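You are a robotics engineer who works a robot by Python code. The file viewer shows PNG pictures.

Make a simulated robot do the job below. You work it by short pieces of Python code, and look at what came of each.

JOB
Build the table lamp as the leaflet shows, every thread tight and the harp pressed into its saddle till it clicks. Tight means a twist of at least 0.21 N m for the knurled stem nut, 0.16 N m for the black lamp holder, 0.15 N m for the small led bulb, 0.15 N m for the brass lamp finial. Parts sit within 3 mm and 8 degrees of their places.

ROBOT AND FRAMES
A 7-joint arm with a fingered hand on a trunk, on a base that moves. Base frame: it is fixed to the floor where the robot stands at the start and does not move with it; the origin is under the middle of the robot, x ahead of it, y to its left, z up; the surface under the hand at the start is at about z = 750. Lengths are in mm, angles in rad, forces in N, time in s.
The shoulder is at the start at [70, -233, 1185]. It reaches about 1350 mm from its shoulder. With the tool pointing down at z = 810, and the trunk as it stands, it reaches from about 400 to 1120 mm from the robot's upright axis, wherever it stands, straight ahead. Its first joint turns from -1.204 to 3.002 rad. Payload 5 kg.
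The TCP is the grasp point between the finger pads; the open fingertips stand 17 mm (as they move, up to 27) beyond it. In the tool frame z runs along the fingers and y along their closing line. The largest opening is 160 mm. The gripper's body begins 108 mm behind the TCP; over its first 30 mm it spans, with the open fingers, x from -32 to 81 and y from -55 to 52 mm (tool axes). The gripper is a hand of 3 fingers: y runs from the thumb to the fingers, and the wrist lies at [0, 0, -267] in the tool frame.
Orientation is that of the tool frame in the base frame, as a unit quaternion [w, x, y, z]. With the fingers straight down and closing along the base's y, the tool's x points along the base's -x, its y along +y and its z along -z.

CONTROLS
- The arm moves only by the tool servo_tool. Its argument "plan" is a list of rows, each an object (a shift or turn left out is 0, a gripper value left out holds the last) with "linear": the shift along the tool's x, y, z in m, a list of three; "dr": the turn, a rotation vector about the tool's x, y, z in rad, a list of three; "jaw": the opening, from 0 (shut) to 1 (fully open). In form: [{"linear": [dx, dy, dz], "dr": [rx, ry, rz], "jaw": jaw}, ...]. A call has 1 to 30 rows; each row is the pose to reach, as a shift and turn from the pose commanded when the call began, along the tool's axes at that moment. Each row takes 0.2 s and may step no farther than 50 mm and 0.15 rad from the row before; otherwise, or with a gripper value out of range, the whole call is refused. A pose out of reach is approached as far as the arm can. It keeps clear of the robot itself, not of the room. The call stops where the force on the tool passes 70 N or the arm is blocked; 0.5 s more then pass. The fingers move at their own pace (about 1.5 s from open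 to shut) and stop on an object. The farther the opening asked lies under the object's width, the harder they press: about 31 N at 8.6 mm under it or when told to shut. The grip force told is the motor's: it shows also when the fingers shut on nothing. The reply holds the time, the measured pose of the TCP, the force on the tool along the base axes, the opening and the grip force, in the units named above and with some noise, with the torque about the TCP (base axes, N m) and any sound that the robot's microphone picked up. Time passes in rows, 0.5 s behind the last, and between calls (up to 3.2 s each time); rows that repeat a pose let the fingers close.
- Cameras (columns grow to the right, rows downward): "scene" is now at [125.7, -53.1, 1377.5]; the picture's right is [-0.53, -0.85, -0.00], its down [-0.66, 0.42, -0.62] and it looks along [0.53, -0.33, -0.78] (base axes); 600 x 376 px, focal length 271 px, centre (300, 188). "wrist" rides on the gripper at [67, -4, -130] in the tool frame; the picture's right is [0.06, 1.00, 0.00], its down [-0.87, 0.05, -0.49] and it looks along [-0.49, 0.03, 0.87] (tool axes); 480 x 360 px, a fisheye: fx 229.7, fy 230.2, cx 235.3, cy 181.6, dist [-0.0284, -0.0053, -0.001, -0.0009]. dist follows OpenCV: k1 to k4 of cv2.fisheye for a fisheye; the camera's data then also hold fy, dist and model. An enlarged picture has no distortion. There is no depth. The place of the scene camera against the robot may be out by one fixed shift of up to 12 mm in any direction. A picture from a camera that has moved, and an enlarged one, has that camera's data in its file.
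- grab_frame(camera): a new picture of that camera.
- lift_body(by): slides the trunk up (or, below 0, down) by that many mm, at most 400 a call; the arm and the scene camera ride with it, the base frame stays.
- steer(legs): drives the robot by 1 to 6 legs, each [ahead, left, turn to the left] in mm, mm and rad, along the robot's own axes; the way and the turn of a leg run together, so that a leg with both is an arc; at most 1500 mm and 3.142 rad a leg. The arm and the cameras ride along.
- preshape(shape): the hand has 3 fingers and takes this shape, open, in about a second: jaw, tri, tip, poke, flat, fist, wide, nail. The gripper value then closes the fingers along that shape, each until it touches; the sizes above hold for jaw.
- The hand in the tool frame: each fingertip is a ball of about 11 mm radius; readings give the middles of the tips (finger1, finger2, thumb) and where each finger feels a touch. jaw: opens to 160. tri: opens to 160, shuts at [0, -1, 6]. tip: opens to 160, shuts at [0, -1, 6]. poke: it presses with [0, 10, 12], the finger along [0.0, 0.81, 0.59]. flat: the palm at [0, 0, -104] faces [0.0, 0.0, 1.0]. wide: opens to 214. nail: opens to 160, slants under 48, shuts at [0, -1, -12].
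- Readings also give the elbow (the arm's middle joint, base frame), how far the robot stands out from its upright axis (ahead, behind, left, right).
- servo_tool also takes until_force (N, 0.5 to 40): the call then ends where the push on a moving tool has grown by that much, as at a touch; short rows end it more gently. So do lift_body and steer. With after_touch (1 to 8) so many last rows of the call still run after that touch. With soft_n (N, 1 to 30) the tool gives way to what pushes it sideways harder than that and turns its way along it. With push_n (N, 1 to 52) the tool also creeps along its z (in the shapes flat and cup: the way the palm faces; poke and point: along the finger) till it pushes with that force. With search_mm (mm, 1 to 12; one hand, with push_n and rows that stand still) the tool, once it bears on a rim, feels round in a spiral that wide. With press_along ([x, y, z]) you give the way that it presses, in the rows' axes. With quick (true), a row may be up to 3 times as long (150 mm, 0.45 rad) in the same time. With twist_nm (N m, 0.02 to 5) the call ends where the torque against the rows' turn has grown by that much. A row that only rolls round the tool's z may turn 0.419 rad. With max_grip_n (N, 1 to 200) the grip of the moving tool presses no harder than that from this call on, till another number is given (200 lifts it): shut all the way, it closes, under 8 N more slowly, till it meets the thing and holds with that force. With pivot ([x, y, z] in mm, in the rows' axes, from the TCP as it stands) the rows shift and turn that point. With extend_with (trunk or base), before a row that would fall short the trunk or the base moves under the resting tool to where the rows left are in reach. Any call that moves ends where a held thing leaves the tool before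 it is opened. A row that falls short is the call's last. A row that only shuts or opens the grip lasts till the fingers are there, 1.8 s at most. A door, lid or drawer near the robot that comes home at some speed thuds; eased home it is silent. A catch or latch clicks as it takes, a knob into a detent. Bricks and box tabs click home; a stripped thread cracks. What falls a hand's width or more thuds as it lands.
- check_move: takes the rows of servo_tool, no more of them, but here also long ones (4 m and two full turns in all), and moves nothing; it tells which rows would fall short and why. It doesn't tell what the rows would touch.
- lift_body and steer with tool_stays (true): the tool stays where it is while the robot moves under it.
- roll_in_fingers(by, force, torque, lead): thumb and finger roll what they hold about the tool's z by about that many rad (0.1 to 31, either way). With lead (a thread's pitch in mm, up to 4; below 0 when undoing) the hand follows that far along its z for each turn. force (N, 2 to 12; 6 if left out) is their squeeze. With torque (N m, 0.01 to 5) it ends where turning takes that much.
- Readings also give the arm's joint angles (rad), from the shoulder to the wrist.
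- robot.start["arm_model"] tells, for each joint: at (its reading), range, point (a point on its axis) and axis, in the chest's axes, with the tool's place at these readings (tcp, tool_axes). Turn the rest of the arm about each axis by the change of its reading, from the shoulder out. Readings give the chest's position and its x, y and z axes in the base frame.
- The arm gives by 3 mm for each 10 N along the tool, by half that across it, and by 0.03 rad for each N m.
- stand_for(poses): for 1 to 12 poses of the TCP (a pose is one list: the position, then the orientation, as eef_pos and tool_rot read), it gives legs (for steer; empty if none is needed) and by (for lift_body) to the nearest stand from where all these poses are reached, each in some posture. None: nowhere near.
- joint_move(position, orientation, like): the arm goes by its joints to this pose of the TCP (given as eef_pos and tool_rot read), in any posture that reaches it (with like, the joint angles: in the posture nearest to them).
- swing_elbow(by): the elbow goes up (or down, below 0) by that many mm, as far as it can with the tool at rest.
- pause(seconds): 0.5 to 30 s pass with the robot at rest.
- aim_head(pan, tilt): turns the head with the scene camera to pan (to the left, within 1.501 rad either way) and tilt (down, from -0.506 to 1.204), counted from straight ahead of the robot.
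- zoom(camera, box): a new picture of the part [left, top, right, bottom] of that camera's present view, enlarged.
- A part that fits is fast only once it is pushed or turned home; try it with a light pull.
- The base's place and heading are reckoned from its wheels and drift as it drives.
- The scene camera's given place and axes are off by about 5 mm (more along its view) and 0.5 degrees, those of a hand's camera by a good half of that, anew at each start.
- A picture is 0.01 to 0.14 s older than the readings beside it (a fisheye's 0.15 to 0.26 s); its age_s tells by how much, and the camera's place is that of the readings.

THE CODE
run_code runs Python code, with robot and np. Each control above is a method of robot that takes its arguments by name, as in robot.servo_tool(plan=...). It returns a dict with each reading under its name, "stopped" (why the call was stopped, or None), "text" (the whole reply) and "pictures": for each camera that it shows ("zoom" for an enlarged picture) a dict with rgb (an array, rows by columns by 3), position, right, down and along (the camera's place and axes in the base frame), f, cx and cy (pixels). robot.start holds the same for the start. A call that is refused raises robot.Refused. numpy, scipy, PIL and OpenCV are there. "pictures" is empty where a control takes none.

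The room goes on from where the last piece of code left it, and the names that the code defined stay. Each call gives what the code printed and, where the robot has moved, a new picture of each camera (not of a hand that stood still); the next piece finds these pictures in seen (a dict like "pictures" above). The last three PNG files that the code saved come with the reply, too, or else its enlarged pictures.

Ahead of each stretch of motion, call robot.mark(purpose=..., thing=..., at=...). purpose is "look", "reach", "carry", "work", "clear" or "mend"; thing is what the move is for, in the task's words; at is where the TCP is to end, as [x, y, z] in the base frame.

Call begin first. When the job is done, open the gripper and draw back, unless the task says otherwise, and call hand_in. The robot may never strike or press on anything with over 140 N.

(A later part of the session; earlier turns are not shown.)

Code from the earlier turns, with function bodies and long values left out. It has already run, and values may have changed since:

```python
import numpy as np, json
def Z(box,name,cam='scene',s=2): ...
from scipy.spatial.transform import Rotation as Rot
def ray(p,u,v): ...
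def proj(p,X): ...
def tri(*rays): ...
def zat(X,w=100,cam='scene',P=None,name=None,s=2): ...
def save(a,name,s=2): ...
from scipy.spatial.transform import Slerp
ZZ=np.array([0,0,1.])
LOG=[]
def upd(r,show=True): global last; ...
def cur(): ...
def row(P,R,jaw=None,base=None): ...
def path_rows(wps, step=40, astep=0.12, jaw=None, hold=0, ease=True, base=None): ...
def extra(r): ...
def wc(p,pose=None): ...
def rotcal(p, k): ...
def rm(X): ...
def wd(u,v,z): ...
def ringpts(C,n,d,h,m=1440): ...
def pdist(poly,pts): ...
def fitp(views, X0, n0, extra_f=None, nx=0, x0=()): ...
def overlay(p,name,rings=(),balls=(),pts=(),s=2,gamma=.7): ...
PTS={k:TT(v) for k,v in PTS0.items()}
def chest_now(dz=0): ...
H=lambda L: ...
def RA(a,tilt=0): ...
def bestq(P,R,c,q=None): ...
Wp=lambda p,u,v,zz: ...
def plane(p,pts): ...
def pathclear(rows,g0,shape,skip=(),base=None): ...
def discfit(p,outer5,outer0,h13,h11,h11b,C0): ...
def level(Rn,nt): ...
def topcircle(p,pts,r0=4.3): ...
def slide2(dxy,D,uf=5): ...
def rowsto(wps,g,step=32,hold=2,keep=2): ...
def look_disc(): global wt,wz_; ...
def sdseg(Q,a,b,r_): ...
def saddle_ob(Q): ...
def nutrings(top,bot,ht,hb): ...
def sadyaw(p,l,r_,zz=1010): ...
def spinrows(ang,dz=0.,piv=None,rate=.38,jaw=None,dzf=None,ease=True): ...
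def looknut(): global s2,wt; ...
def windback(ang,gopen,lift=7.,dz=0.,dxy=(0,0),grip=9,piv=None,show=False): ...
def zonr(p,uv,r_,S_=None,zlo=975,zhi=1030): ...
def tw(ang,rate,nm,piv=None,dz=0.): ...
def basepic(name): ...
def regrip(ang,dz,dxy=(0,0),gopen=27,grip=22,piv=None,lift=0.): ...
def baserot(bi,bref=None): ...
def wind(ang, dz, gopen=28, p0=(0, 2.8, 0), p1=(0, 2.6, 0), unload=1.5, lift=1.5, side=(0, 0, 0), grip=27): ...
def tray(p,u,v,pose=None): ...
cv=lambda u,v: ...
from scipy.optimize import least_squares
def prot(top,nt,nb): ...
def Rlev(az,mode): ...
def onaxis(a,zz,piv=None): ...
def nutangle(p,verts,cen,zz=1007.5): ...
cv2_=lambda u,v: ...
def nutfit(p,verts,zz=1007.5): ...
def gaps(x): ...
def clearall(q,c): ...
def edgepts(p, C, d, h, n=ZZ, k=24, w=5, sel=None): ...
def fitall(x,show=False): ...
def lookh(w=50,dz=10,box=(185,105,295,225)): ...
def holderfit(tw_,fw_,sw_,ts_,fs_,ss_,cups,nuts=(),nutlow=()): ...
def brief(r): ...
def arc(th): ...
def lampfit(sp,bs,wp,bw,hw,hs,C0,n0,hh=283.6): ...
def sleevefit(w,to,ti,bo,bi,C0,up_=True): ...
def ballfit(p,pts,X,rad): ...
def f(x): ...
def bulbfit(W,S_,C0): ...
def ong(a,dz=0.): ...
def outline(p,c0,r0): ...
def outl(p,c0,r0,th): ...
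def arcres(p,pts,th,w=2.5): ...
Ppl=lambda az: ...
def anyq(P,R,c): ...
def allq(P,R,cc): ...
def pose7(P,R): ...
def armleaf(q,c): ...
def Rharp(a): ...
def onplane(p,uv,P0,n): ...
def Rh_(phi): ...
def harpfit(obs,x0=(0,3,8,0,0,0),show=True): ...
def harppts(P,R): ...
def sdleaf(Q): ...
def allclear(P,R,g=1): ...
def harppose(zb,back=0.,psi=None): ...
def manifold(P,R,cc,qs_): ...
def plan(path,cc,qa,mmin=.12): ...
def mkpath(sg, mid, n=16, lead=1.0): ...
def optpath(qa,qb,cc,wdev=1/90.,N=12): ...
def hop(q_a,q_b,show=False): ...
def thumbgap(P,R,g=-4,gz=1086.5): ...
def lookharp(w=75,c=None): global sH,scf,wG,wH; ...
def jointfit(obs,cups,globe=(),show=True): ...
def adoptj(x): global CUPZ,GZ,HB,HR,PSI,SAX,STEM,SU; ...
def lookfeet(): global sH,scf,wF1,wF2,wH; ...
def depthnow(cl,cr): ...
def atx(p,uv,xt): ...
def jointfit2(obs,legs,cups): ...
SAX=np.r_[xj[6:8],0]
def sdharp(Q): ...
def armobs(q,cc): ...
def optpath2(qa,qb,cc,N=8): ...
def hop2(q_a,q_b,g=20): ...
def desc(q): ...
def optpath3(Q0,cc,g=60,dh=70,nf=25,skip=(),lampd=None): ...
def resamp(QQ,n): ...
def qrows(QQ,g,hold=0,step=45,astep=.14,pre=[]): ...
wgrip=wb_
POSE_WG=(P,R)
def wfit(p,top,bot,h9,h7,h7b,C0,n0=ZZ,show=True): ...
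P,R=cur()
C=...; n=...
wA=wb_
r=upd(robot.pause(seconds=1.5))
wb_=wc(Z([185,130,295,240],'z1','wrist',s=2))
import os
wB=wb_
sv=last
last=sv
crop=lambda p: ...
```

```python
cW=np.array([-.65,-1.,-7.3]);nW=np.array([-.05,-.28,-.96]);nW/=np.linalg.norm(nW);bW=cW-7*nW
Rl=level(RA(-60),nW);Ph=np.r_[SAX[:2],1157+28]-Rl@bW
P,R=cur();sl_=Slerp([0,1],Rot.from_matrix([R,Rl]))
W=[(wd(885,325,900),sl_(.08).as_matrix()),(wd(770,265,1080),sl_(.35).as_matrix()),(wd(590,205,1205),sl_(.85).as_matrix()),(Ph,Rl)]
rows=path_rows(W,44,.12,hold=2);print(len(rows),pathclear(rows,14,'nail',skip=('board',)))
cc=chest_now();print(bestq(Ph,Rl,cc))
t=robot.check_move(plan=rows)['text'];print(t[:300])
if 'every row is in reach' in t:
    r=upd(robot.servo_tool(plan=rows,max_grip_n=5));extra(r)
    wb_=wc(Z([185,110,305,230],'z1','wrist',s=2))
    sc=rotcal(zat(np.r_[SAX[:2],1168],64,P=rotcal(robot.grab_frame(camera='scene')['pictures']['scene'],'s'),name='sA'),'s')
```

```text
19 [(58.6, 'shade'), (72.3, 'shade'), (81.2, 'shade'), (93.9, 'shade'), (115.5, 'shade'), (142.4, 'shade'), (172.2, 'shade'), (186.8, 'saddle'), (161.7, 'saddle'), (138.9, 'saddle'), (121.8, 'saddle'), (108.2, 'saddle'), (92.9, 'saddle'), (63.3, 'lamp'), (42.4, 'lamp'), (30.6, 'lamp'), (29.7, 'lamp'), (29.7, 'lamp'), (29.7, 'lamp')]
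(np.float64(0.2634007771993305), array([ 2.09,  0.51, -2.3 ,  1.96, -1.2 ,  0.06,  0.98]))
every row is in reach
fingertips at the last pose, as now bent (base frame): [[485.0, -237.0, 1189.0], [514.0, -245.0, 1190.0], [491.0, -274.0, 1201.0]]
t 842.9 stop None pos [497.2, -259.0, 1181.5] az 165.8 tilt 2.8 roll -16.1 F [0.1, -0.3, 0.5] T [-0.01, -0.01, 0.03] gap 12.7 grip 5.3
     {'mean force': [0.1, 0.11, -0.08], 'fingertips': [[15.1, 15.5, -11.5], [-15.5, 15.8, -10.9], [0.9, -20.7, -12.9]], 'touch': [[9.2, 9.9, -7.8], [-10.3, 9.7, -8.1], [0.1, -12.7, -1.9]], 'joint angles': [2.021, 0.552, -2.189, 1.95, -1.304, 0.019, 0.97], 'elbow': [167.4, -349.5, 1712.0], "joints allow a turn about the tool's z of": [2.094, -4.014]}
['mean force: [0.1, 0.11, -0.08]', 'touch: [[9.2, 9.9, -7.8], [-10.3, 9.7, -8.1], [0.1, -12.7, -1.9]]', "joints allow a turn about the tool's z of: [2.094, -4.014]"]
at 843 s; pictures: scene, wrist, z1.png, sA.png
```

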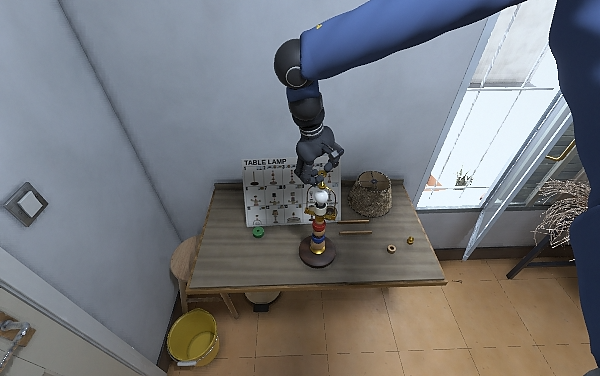

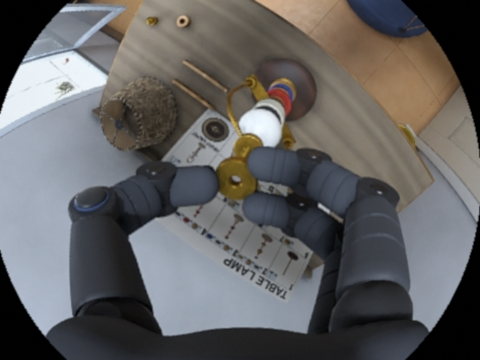

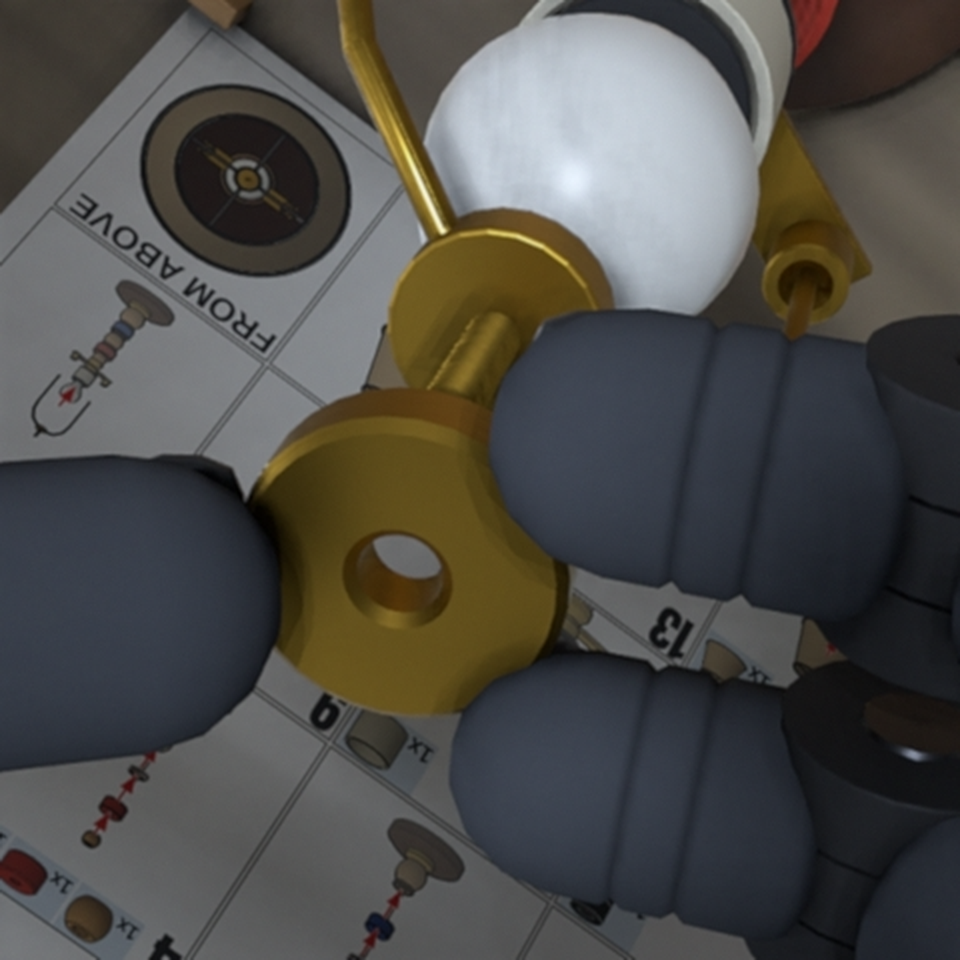

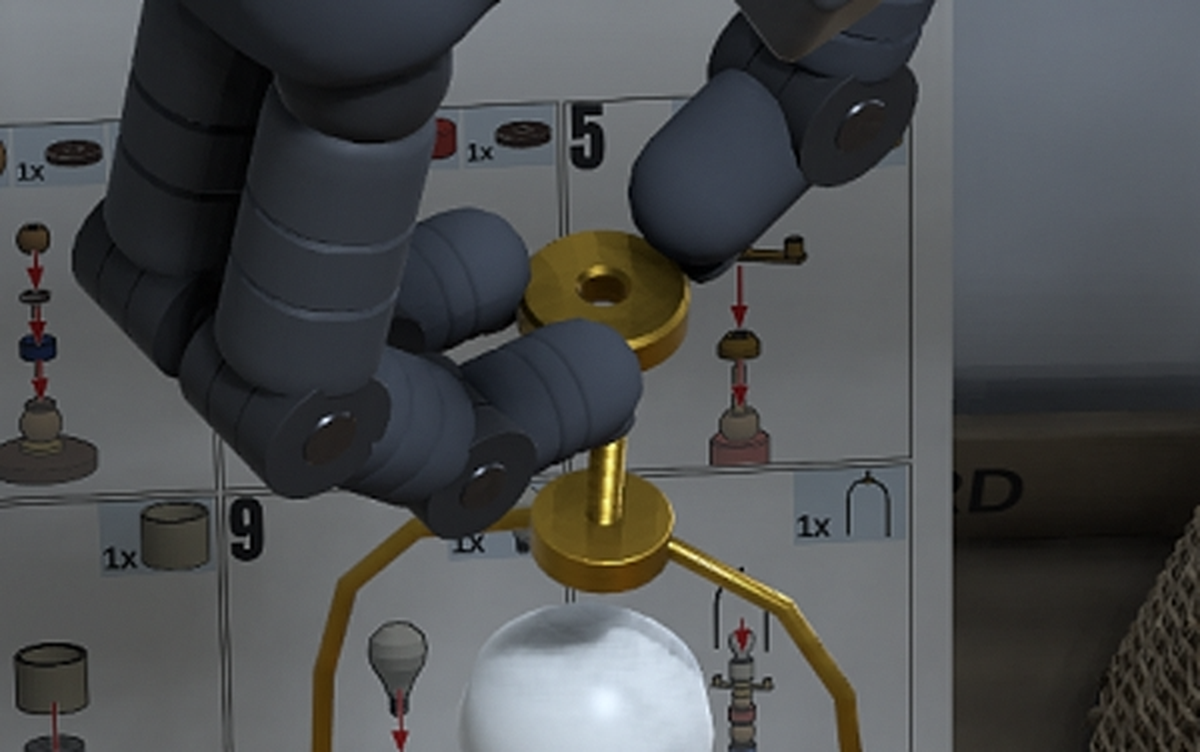

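```python
P,R=cur()
bw=[(lambda x:x[0],0,H([(392,335),(391,305),(410,265),(440,238),(490,227),(540,238),(575,265),(594,300),(402,372)])),(lambda x:x[0],-7,H([(470,212),(510,208),(550,218),(590,250),(610,290)])),(6,0,H([(470,320),(495,311),(517,325)]))]
bs=[(lambda x:x[0],0,H([(531,515),(545,488),(575,470),(640,472),(665,492),(675,518),(660,545),(630,559),(600,562),(560,552),(540,535)])),(lambda x:x[0],-7,H([(540,565),(570,586),(602,593),(640,584),(665,562)])),(6,0,H([(588,517),(604,526),(621,517)]))]
Cb,nb,xb,e=fitp([(wb_,bw),(sc,bs)],np.r_[SAX[:2],1136],ZZ,x0=[23.5]);print('boss',Cb,nb,xb,e)
ww=[(26.6,0,H([(290,478),(330,443),(385,433),(440,442),(480,460),(556,575),(556,610),(545,635)])),(28.6,-6.2,H([(320,410),(370,390),(420,389),(470,398)])),(9.4,0,H([(343,572),(358,543),(392,531),(430,543),(453,580),(438,616),(402,628),(362,612)])),(7.2,-6,H([(372,545),(385,568),(412,579),(438,574)]))]
ws=[(26.6,0,H([(540,255),(570,237),(605,230),(640,236),(685,290),(672,320),(645,338)])),(9.4,0,H([(575,286),(585,270),(603,264),(622,270),(631,286),(622,301),(603,307),(584,301)])),(28.6,-6.2,H([(650,368),(675,350),(688,325)]))]
Cw,nw,_,e=fitp([(wb_,ww),(sc,ws)],P+R@cW,ZZ);print('washer',Cw,nw,e,'in tool',R.T@(Cw-P),R.T@nw)
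Cb1,nb1,_,e=fitp([(wb_,[(23.5,h,p) if callable(d) else (d,h,p) for d,h,p in bw])],np.r_[SAX[:2],1136],ZZ);print('boss wrist only',Cb1,nb1,e)
Cw1,nw1,_,e=fitp([(wb_,ww)],P+R@cW,ZZ);print('washer wrist only',Cw1,nw1,e,R.T@(Cw1-P))
print('diff',Cb-Cw,Cb1-Cw1)
print('tri',tri(ray(wb_,398/2-.25,579/2-.25),ray(sc,603/2-.25,285/2-.25)),tri(ray(wb_,492/2-.25,333/2-.25),ray(sc,603/2-.25,514/2-.25)))
overlay(wb_,'ov',rings=[(Cb,nb,xb[0],0),(Cb,nb,6,0),(Cb,nb,6,20),(Cw,nw,26.6,0),(Cw,nw,9.4,0),(Cw,nw,7.2,-6)])
overlay(sc,'ov2',rings=[(Cb,nb,xb[0],0),(Cb,nb,6,0),(Cb,nb,6,20),(Cw,nw,26.6,0),(Cw,nw,9.4,0),(Cw,nw,28.6,-6)])
```

```text
boss [ 496.95 -262.5  1134.3 ] [-0.02  0.04  1.  ] [22.97] 6.0
washer [ 498.07 -257.91 1187.15] [0.   0.07 1.  ] 7.88 in tool [-0.86 -0.35 -5.75] [-0.04 -0.21 -0.98]
boss wrist only [ 497.08 -261.41 1136.89] [-0.04  0.    1.  ] 1.75
washer wrist only [ 498.68 -257.9  1186.68] [0.01 0.11 0.99] 4.68 [-1.43 -0.07 -5.31]
diff [ -1.12  -4.59 -52.85] [ -1.61  -3.51 -49.8 ]
tri (array([ 495.73, -256.9 , 1189.68]), [1.1516863979290075, 1.151686397928986]) (array([ 496.84, -262.81, 1134.26]), [1.1498546967562264, 1.149854696756152])
at 843 s; pictures: ov.png, ov2.png
```

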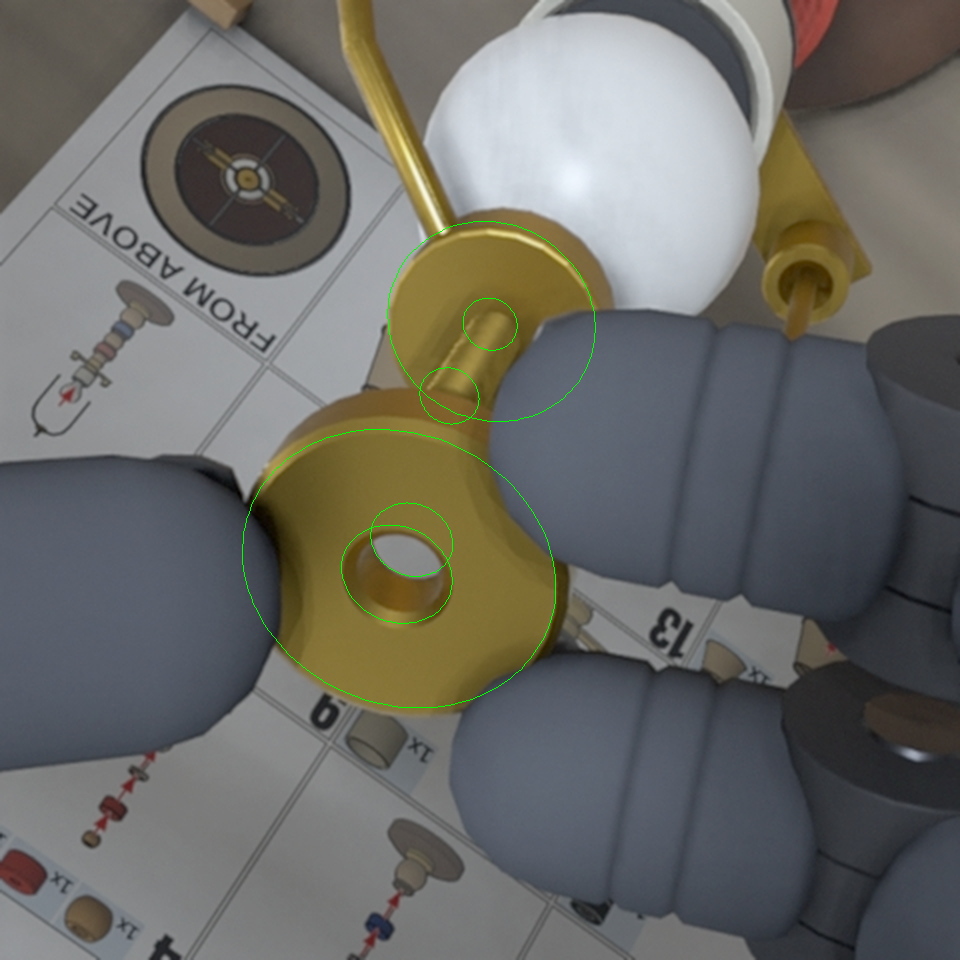

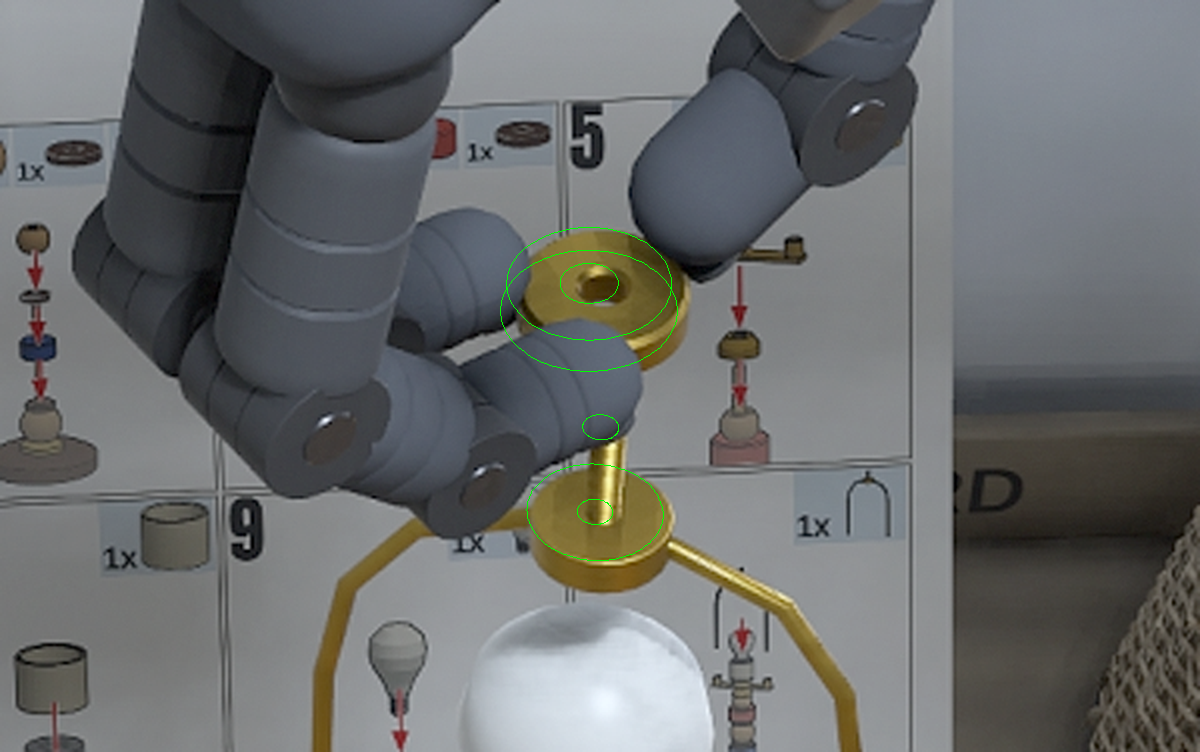

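```python
def jointfit(objs,wb_,sc,pri=None,nx=0,x0=()):
    # objs: list of (C0,n0,rings_wrist,rings_scene)
    def N(n0,a,b):n=np.array(n0,float)+[a,b,0];return n/np.linalg.norm(n)
    def f(x):
        s2=dict(sc,position=np.array(sc['position'])+x[:3]);out=list(x[:3]/3*1.0);ex=x[3:3+nx];res=[]
        for i,(C0,n0,rw,rs) in enumerate(objs):
            y=x[3+nx+5*i:8+nx+5*i];n=N(n0,y[3],y[4]);res.append((y[:3],n))
            for p,rings in((wb_,rw),(s2,rs)):
                for d,h,pts in rings:
                    d=d(ex) if callable(d) else d;h=h(ex) if callable(h) else h
                    out+=pdist(np.array(proj(p,ringpts(y[:3],n,d,h,240))),np.array(pts,float))
        f.res=res
        if pri:out+=list(pri(res,ex))
        return out
    X0=np.r_[0,0,0,x0,np.concatenate([np.r_[o[0],0,0] for o in objs])]
    rr=least_squares(f,X0,x_scale=np.r_[1,1,1,np.ones(nx),np.tile([1,1,1,.02,.02],len(objs))],loss='soft_l1');f(rr.x)
    return f.res,rr.x[:3],rr.x[3:3+nx],round(float(np.abs(rr.fun).max()),2),round(float(np.sqrt(np.mean(rr.fun**2))),2)
ww2=[(lambda x:x[1]-2,0,ww[0][2]),(lambda x:x[1],-6.2,ww[1][2]),ww[2],ww[3]];ws2=[(lambda x:x[1]-2,0,ws[0][2]),ws[1],(lambda x:x[1],-6.2,ws[2][2])]
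for wz in(0,1.):
    res,off,ex,emax,erms=jointfit([(Cb,ZZ,bw,bs),(Cw,ZZ,ww2,ws2)],wb_,sc,pri=lambda r_,ex:[wz*((R.T@(r_[1][0]-P))[2]+7.0),(ex[1]-28.6)*2,r_[0][1][0]*30,r_[0][1][1]*30],nx=2,x0=[23.5,28.6])
    (Cb,nb),(Cw,nw)=res;print('off',off,ex,emax,erms,'\n boss',Cb,nb,'washer',Cw,nw,R.T@(Cw-P),'\n  tip-underside',(Cb+nb*21)-(Cw-nw*7))
```

```text
off [1.87 1.73 1.05] [23.81 28.44] 5.51 0.93 
 boss [ 497.96 -262.07 1134.6 ] [-0.    0.02  1.  ] washer [ 498.14 -257.62 1187.62] [0.   0.09 1.  ] [-0.88 -0.19 -6.28] 
  tip-underside [ -0.21  -3.42 -25.05]
off [1.99 1.46 0.97] [23.76 28.36] 5.51 0.93 
 boss [ 497.83 -261.97 1134.93] [-0.    0.02  1.  ] washer [ 497.92 -257.46 1188.01] [0.   0.09 1.  ] [-0.65 -0.2  -6.7 ] 
  tip-underside [ -0.14  -3.47 -25.11]
at 843 s; pictures: none, as the robot has not moved
```

```python
P,R=cur();cW=R.T@(Cw-P);nW=R.T@(nw*.8+ZZ*.2);nW/=np.linalg.norm(nW);bW=cW-7*nW
TIP=Cb+np.array([0,.2,21]);Rl=level(R,nW);Ph=TIP+ZZ*2.5-Rl@bW;print(Ph-P)
rows=path_rows([(Ph+ZZ*9,Rl),(Ph,Rl)],9,.05,hold=2);print(len(rows))
r=upd(robot.servo_tool(plan=rows));extra(r)
wb_=wc(Z([195,130,285,220],'z1','wrist',s=2))
sc=rotcal(zat(np.r_[SAX[:2],1155],50,P=rotcal(robot.grab_frame(camera='scene')['pictures']['scene'],'s'),name='sA'),'s')
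save(np.clip((wb_['rgb']/255.)**.6*280,0,255),'z1',2);save(np.clip((sc['rgb']/255.)**.6*290,0,255),'sA',2)
```

```text
[ -0.08  -3.83 -22.68]
6
t 844.2 stop None pos [497.4, -261.9, 1160.4] az 165.8 tilt 2.2 roll -12.3 F [0.1, -0.2, 0.6] T [-0.01, 0.03, 0.03] gap 12.7 grip 4.4
     {'mean force': [-0.11, 0.27, -0.55], 'fingertips': [[15.1, 15.5, -11.5], [-15.5, 15.8, -10.9], [0.9, -20.7, -12.9]], 'touch': [[9.0, 10.0, -8.4], [-10.0, 9.9, -6.4], [0.0, -12.2, -2.3]], 'joint angles': [1.988, 0.59, -2.182, 1.923, -1.262, 0.035, 0.922], 'elbow': [158.8, -360.7, 1692.1], "joints allow a turn about the tool's z of": [2.094, -4.014]}
['mean force: [-0.11, 0.27, -0.55]', 'touch: [[9.0, 10.0, -8.4], [-10.0, 9.9, -6.4], [0.0, -12.2, -2.3]]', "joints allow a turn about the tool's z of: [2.094, -4.014]"]
at 844 s; pictures: scene, wrist, z1.png, sA.png
```

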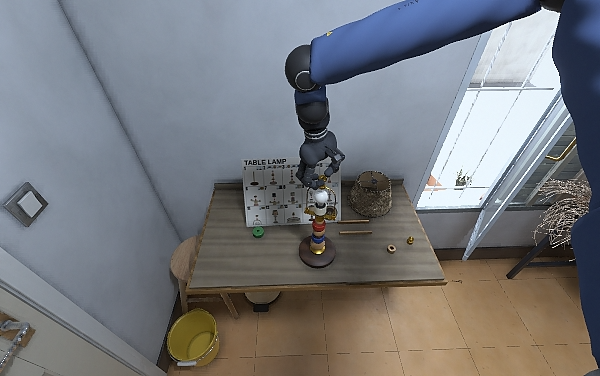

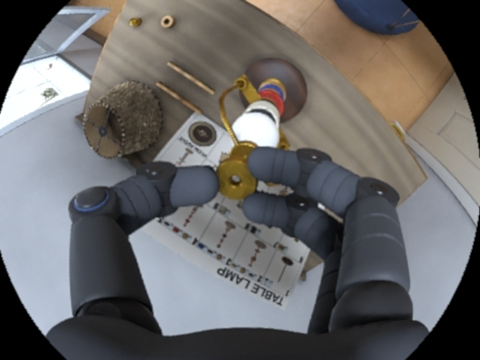

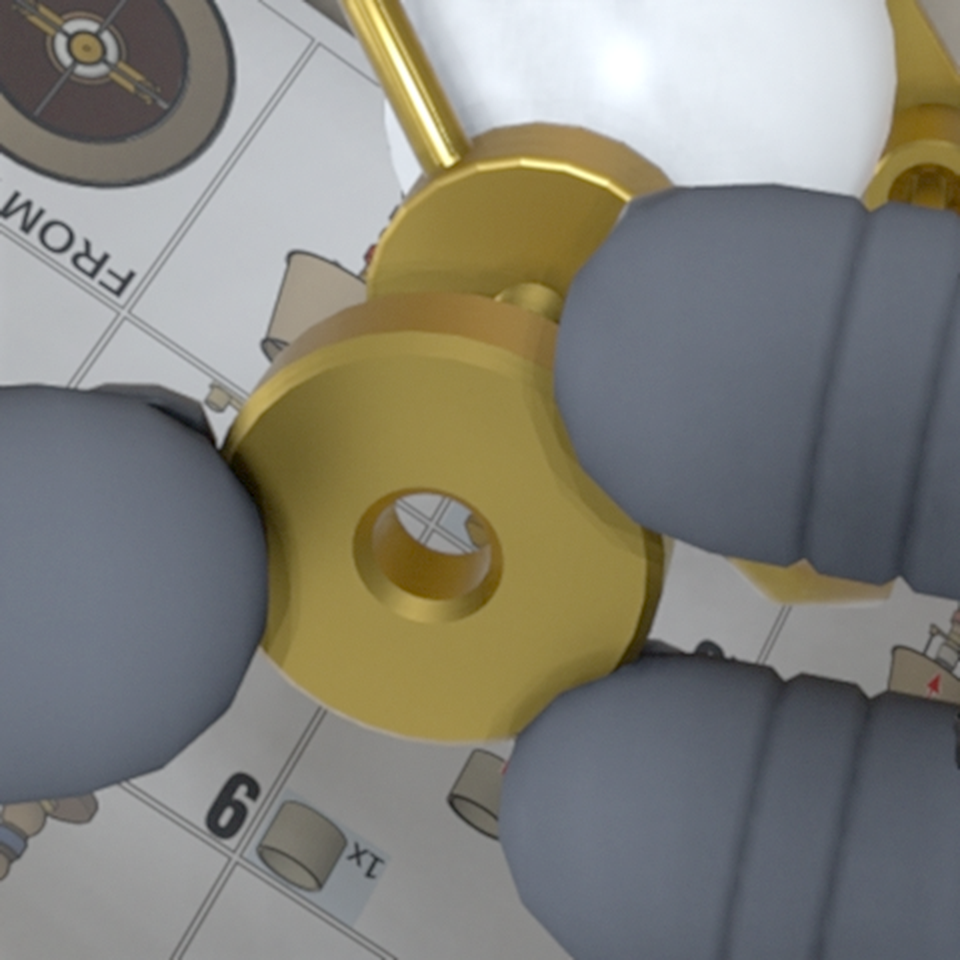

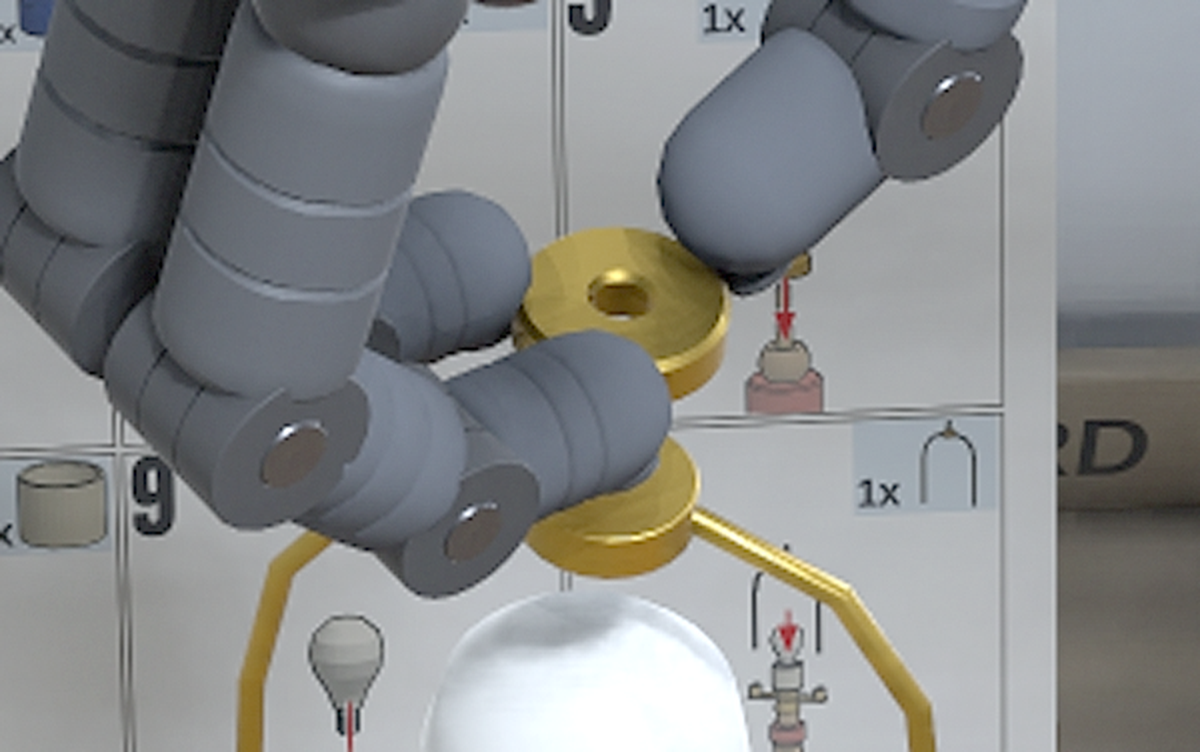

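```python
P,R=cur()
bw=[(lambda x:x[0],0,H([(368,295),(376,250),(400,207),(470,170),(525,161),(580,170),(625,196)])),(lambda x:x[0],-7,H([(480,132),(530,122),(580,127),(630,148),(668,180)])),(6,0,H([(503,293),(530,283),(556,292)]))]
bs=[(lambda x:x[0],0,H([(676,441),(694,462),(699,485),(688,515),(660,535),(620,544),(580,540),(550,527)])),(lambda x:x[0],-7,H([(535,548),(570,571),(610,578),(655,568),(685,547)]))]
ww2=[(lambda x:x[1]-2,0,H([(255,430),(300,385),(360,360),(420,354),(480,362),(540,390),(648,550),(646,595),(630,640)])),(lambda x:x[1],-6.2,H([(300,333),(350,304),(410,292),(470,295),(530,312)])),(9.4,0,H([(353,548),(372,505),(420,487),(472,502),(503,558),(485,603),(435,622),(378,602)])),(7.2,-6,H([(394,508),(410,538),(445,553),(478,551)]))]
ws2=[(lambda x:x[1]-2,0,H([(540,256),(575,235),(620,227),(665,235),(722,300),(706,335),(668,359)])),(9.4,0,H([(587,294),(598,275),(620,267),(643,275),(653,295),(642,314),(620,320),(597,313)])),(lambda x:x[1],-6.2,H([(675,398),(705,380),(723,352)]))]
res,off,ex,emax,erms=jointfit([(Cb,ZZ,bw,bs),(P+R@cW,ZZ,ww2,ws2)],wb_,sc,pri=lambda r_,ex:[((R.T@(r_[1][0]-P))[2]+7.0),(ex[1]-28.5)*2,(ex[0]-23.8)*3,r_[0][1][0]*60,r_[0][1][1]*60],nx=2,x0=[23.8,28.5])
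(Cb,nb),(Cw,nw)=res;print('off',off,ex,emax,erms,'\n boss',Cb,nb,'washer',Cw,nw,R.T@(Cw-P),'\n  tip-underside',(Cb+ZZ*21)-(Cw-nw*7))
overlay(wb_,'ov',rings=[(Cb,nb,ex[0],0),(Cb,nb,6,0),(Cb,ZZ,6,19),(Cw,nw,26.6,0),(Cw,nw,9.4,0),(Cw,nw,7.2,-6)])
```

```text
off [1.72 2.61 1.96] [24.   28.28] 3.36 1.03 
 boss [ 497.03 -259.95 1136.18] [0.01 0.   1.  ] washer [ 497.67 -260.55 1167.67] [0.   0.03 1.  ] [-0.22 -0.21 -7.39] 
  tip-underside [-0.61  0.79 -3.5 ]
at 844 s; pictures: ov.png
```

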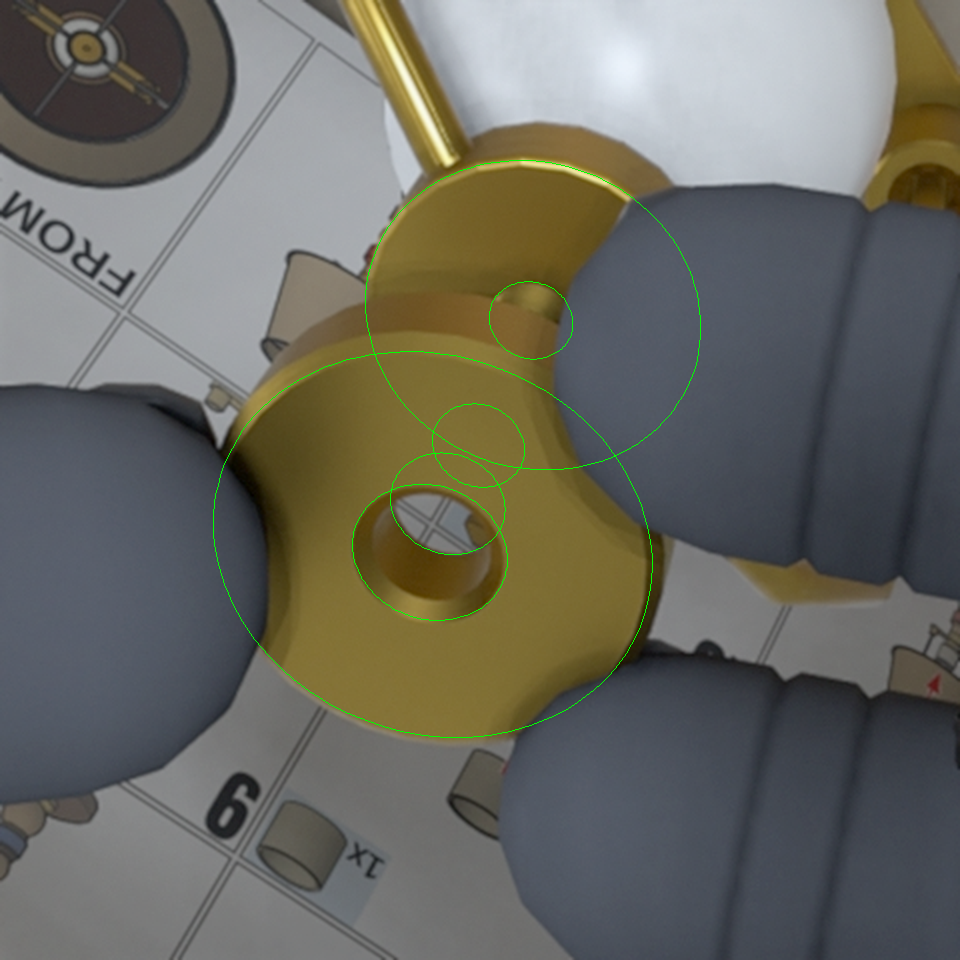

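```python
P,R=cur();dxy=np.array([-.5,.6,0])
rows=[row(P+dxy*min(1,d/2)-ZZ*d,R) for d in(1.2,2.6,4,5.5,7,9,11.5,14.5,17.5,20,22,23)]
r=upd(robot.servo_tool(plan=rows,until_force=1.6));extra(r)
wb_=wc(Z([195,130,285,220],'z1','wrist',s=2))
sc=rotcal(zat(np.r_[SAX[:2],1148],50,P=rotcal(robot.grab_frame(camera='scene')['pictures']['scene'],'s'),name='sA'),'s')
save(np.clip((wb_['rgb']/255.)**.6*280,0,255),'z1',2);save(np.clip((sc['rgb']/255.)**.6*290,0,255),'sA',2)
```

```text
t 847.1 stop None pos [495.6, -262.2, 1137.9] az 165.8 tilt 2.2 roll -12.2 F [0.2, 1.0, -0.1] T [0.0, 0.01, 0.03] gap 12.7 grip 4.5
     {'fingertips': [[15.1, 15.5, -11.5], [-15.5, 15.8, -10.9], [0.9, -20.7, -12.9]], 'touch': [[8.4, 9.8, -8.2], [-10.0, 9.6, -7.3], [-0.7, -14.0, -2.5]], 'joint angles': [1.96, 0.585, -2.197, 1.92, -1.237, 0.007, 0.927], 'elbow': [164.3, -362.1, 1680.3], "joints allow a turn about the tool's z of": [2.094, -4.014]}
['touch: [[8.4, 9.8, -8.2], [-10.0, 9.6, -7.3], [-0.7, -14.0, -2.5]]', "joints allow a turn about the tool's z of: [2.094, -4.014]"]
at 847 s; pictures: scene, wrist, z1.png, sA.png
```

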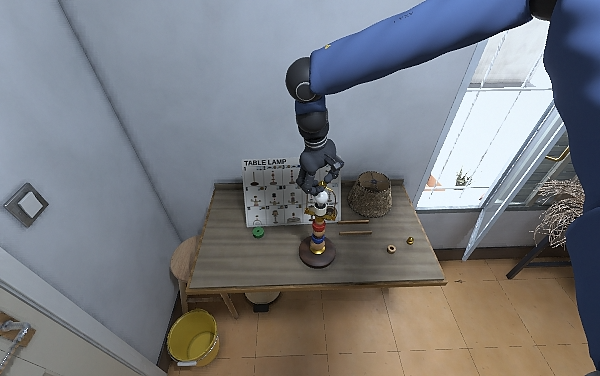

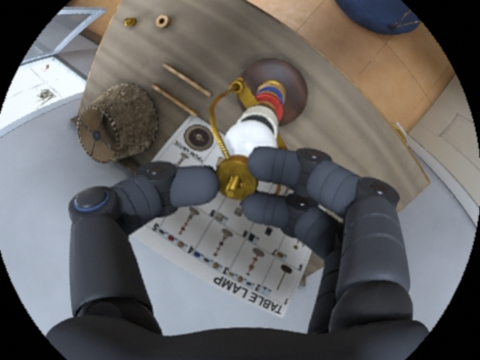

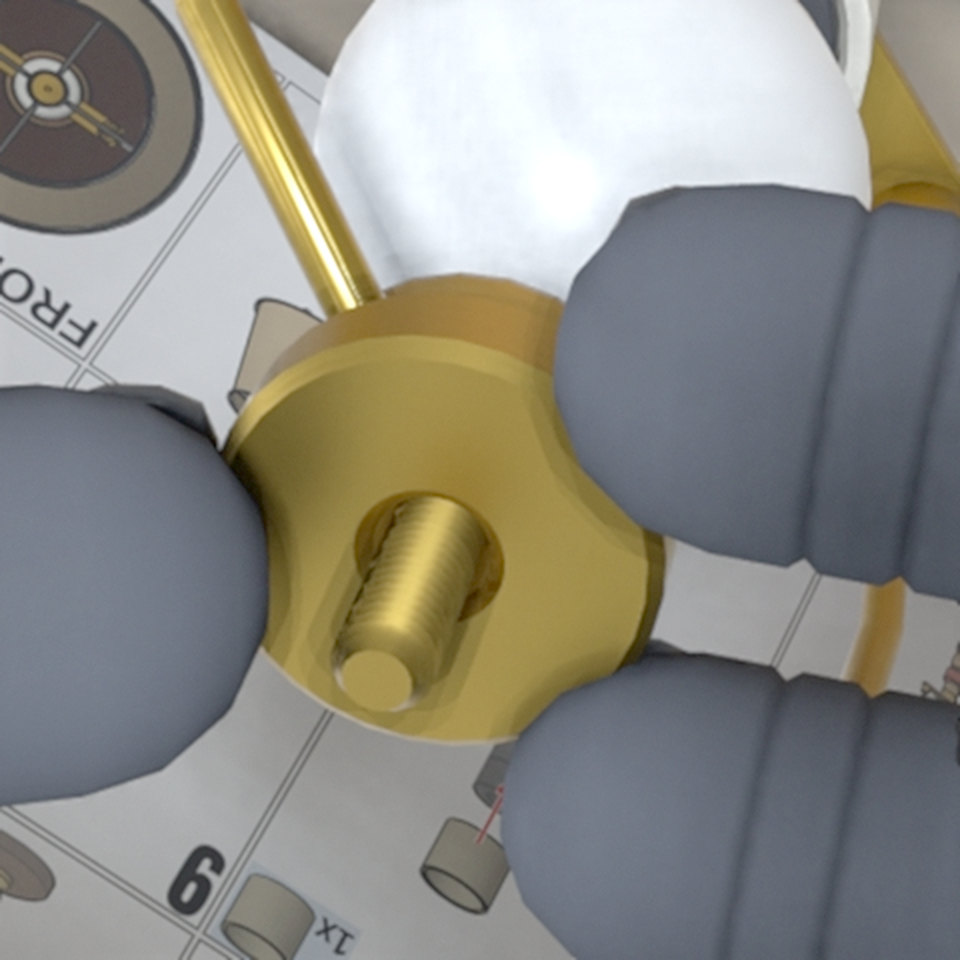

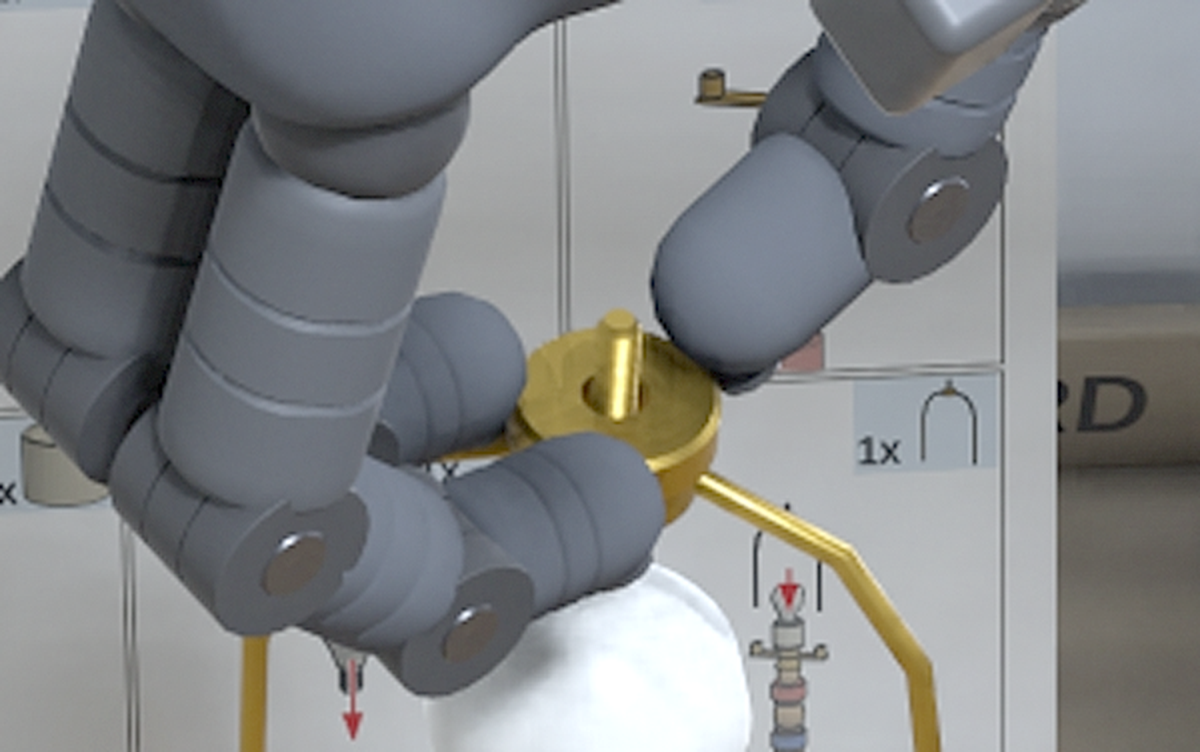

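```python
P,R=cur();POSE_WP=(P,R)
robot.mark(purpose='clear',thing='brass washer',at=[float(v) for v in P+ZZ*45])
g=36/160
rows=[row(P-ZZ*.6,R,jaw=g),row(P-ZZ*.6,R,jaw=g),row(P+ZZ*5,R,jaw=g),row(P+ZZ*18,R,jaw=g),row(P+ZZ*36,R,jaw=g)]
HUB=np.array([498.0,-654.0,894.]);Rs=RA(-40);Ph=HUB+ZZ*95
Pa=P+ZZ*36;sl_=Slerp([0,1],Rot.from_matrix([R,Rs]))
W=[(wd(540,215,1200),sl_(.25).as_matrix()),(wd(690,360,1140),sl_(.75).as_matrix()),(Ph,Rs)]
rows2=path_rows(W,42,.12,hold=2,base=(Pa,R))
for rw in rows2:rw['jaw']=1.
rows2[0]['jaw']=g;rows2[1]['jaw']=.35
print(pathclear(rows2,36,'nail',base=(Pa,R)))
r=upd(robot.servo_tool(plan=rows[:4]+[rows[4]]));extra(r)
wb_=wc(Z([195,110,305,220],'z1','wrist',s=2))
sc=rotcal(zat(np.r_[SAX[:2],1148],50,P=rotcal(robot.grab_frame(camera='scene')['pictures']['scene'],'s'),name='sA'),'s')
```

```text
[(25.7, 'lamp'), (42.2, 'lamp'), (49.1, 'lamp'), (67.7, 'lamp'), (85.3, 'saddle'), (104.0, 'saddle'), (126.4, 'lamp'), (109.6, 'leaflet'), (84.6, 'leaflet'), (69.1, 'leaflet'), (65.1, 'leaflet'), (65.8, 'wall'), (61.1, 'wall'), (61.1, 'wall'), (61.1, 'wall')]
t 849.7 stop None pos [495.3, -260.2, 1172.1] az 165.8 tilt 2.2 roll -12.2 F [-0.5, 0.5, -0.3] T [0.04, 0.02, 0.01] gap 34.4 grip 0.1
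     {'fingertips': [[14.6, 29.0, -11.0], [-15.3, 29.3, -10.4], [0.2, -29.7, -12.4]], 'joint angles': [1.998, 0.593, -2.171, 1.93, -1.274, 0.047, 0.923], 'elbow': [151.3, -359.8, 1699.8], "joints allow a turn about the tool's z of": [2.094, -4.014]}
["joints allow a turn about the tool's z of: [2.094, -4.014]"]
at 850 s; pictures: scene, wrist, z1.png, sA.png
```

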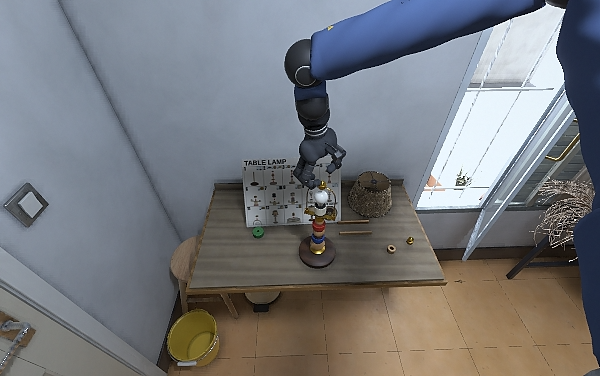

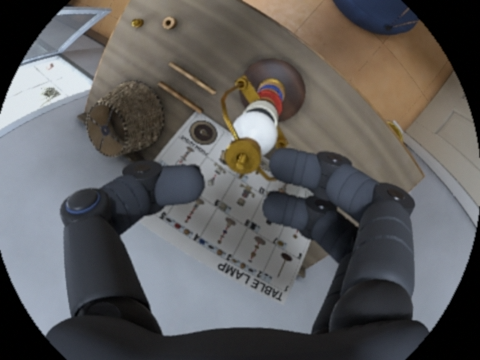

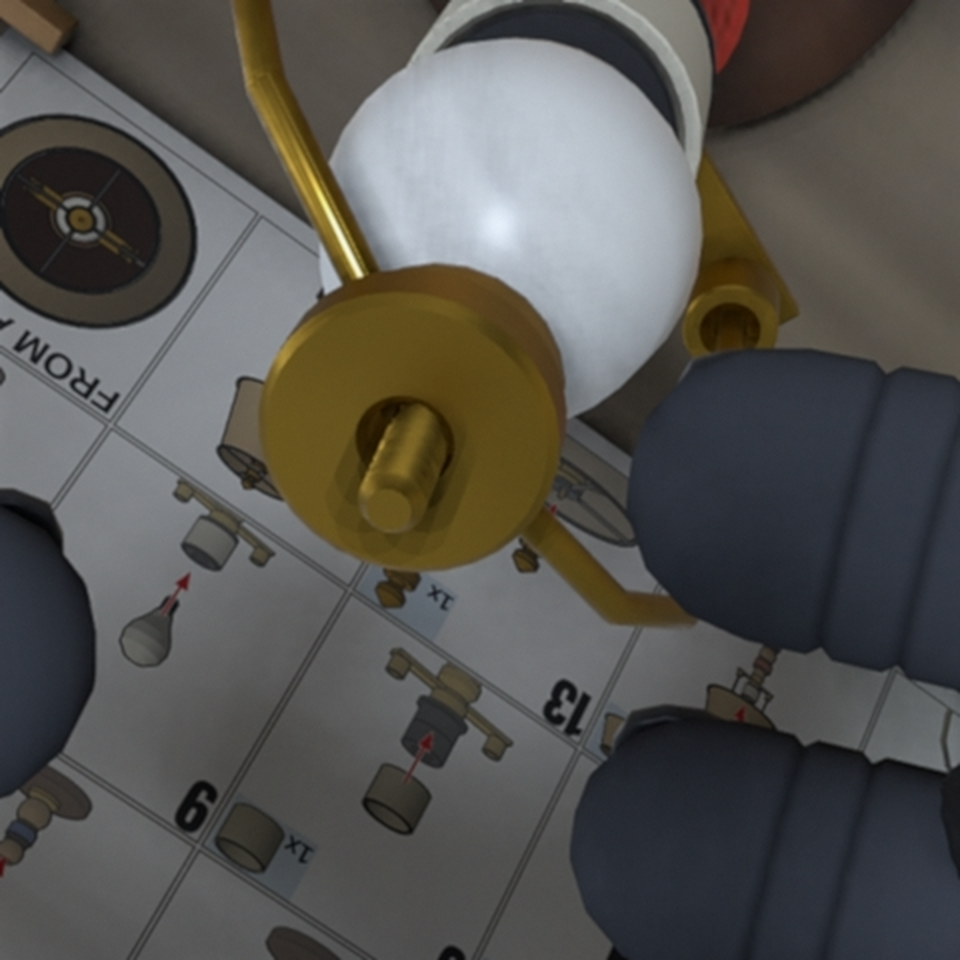

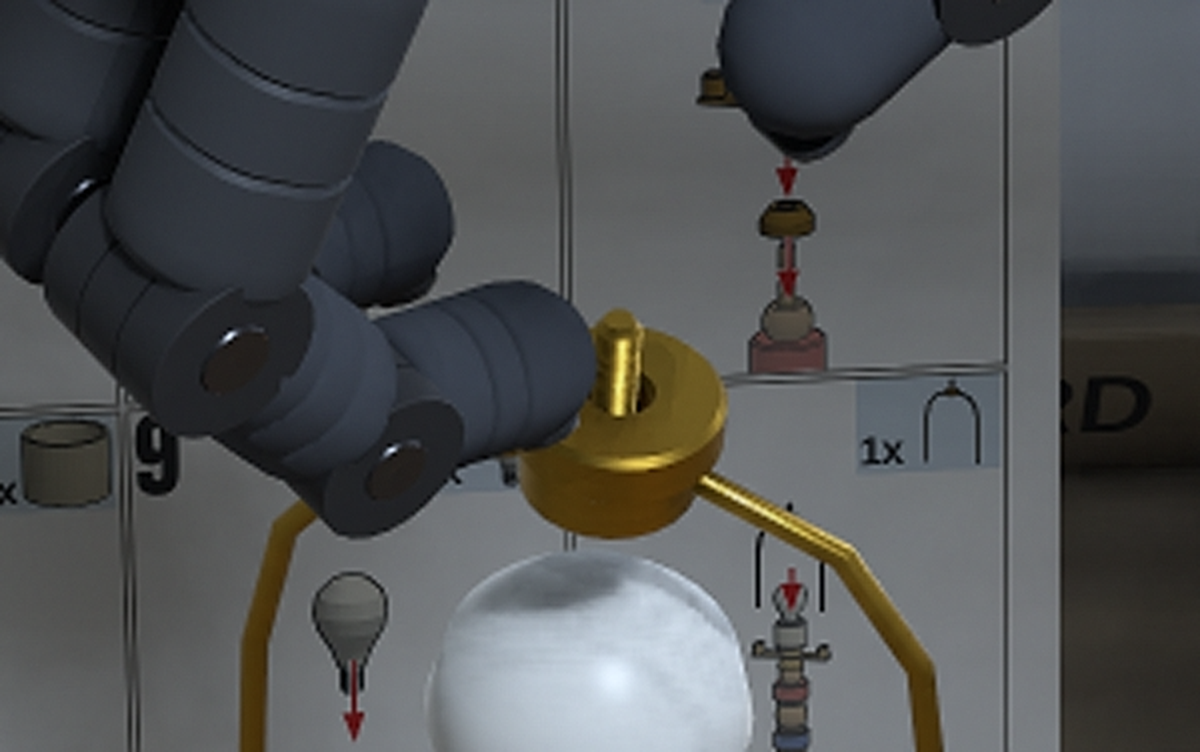

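```python
P,R=cur();wwash=wb_;swash=sc
ww3=[(26.5,0,H([(272,400),(300,345),(350,317),(410,312),(470,330),(520,372),(550,440)])),(28.4,-1,H([(260,420),(275,485),(320,540),(380,567),(440,569),(500,546),(545,495)])),(28.4,-6.2,H([(380,272),(440,264),(500,283),(545,330),(565,390)])),(9.4,0,H([(356,435),(370,405),(400,395),(435,405),(454,445)])),(4.2,14,H([(370,510),(388,490),(410,510),(392,530)]))]
ws3=[(26.5,0,H([(650,331),(690,350),(716,385),(712,420),(685,448),(640,463),(590,462)])),(28.4,-6.2,H([(530,470),(570,495),(620,502),(675,488),(712,458)]))]
res,off,ex,emax,erms=jointfit([(np.r_[Cb[:2],1143],ZZ,ww3,ws3)],wb_,sc,pri=lambda r_,ex:[r_[0][1][0]*60,r_[0][1][1]*60]);print(res,off,emax,erms)
WTOP=res[0][0]
a_=Wp(wb_,352,270,WTOP[2]-10.5);b_=Wp(wb_,535,520,WTOP[2]-10.5);a2=Wp(wb_,262,85,WTOP[2]-19);b2=Wp(wb_,620,605,WTOP[2]-19)
for u_,v_ in((a_,b_),(a2,b2)):
    d=rm(u_)-rm(v_);print('harp yaw',np.degrees(np.arctan2(d[1],d[0])),np.linalg.norm(d))
Rs=RA(-48);Ph=HUB+ZZ*80;sl_=Slerp([0,1],Rot.from_matrix([R,Rs]))
W=[(wd(545,215,1200),sl_(.25).as_matrix()),(wd(700,360,1135),sl_(.75).as_matrix()),(Ph,Rs)]
rows=path_rows(W,42,.12,hold=2,jaw=1.)
rows[0]['jaw']=.25;rows[1]['jaw']=.35
print(len(rows),pathclear(rows,36,'nail'))
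t=robot.check_move(plan=rows)['text'];print(t[:200])
if 'every row is in reach' in t:
    robot.mark(purpose='reach',thing='shade',at=[float(v) for v in HUB-ZZ*12])
    r=upd(robot.servo_tool(plan=rows))
    r=upd(robot.preshape(shape='wide'));extra(r)
    wb_=wc(Z([130,50,350,270],'z1','wrist',s=2))
    sc=rotcal(zat(HUB+ZZ*20,90,P=rotcal(robot.grab_frame(camera='scene')['pictures']['scene'],'s'),name='sA'),'s')
```

```text
[(array([ 497.04, -261.67, 1141.55]), array([0.01, 0.04, 1.  ]))] [0.65 2.53 0.84] 6.79 1.97
harp yaw -19.676189258809984 30.917516314578005
harp yaw -21.131932687938193 65.08646827969349
16 [(24.7, 'lamp'), (38.5, 'lamp'), (44.4, 'lamp'), (60.7, 'lamp'), (78.6, 'saddle'), (94.0, 'saddle'), (113.5, 'saddle'), (118.6, 'leaflet'), (92.8, 'leaflet'), (71.0, 'leaflet'), (59.8, 'leaflet'), (55.2, 'leaflet'), (57.5, 'leaflet'), (59.1, 'leaflet'), (59.1, 'leaflet'), (59.1, 'leaflet')]
every row is in reach
fingertips at the last pose, as now bent (base frame): [[485.0, -627.0, 987.0], [515.0, -627.0, 987.0], [499.0, -686.0, 989.0]]
t 853.0 stop None pos [500.7, -655.5, 974.5] az 178.5 tilt 0.1 roll -0.2 F [0.4, -0.5, -0.1] T [0.01, 0.0, -0.01] gap 159.0 grip 0.1
     {'mean force': [-0.12, -0.22, -0.35], 'fingertips': [[14.9, 89.2, 5.5], [-14.1, 91.0, 5.4], [0.1, -92.1, 4.6]], 'joint angles': [1.543, 0.581, -2.162, 0.709, -1.122, 0.422, -0.318], 'elbow': [189.3, -376.3, 1484.0], "joints allow a turn about the tool's z of": [3.84, -2.967]}
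t 853.9 stop None pos [502.9, -657.0, 974.5] az 178.4 tilt 0.0 roll -0.2 F [-0.8, 0.7, 0.4] T [-0.02, -0.01, 0.0] gap 213.8 grip 0.0
     {'fingertips': [[14.7, 117.9, -11.8], [-15.4, 118.0, -11.3], [0.1, -118.7, -14.6]], 'joint angles': [1.543, 0.581, -2.162, 0.709, -1.121, 0.421, -0.316], 'elbow': [189.3, -376.3, 1484.0]}
[]
at 854 s; pictures: scene, wrist, z1.png, sA.png
```

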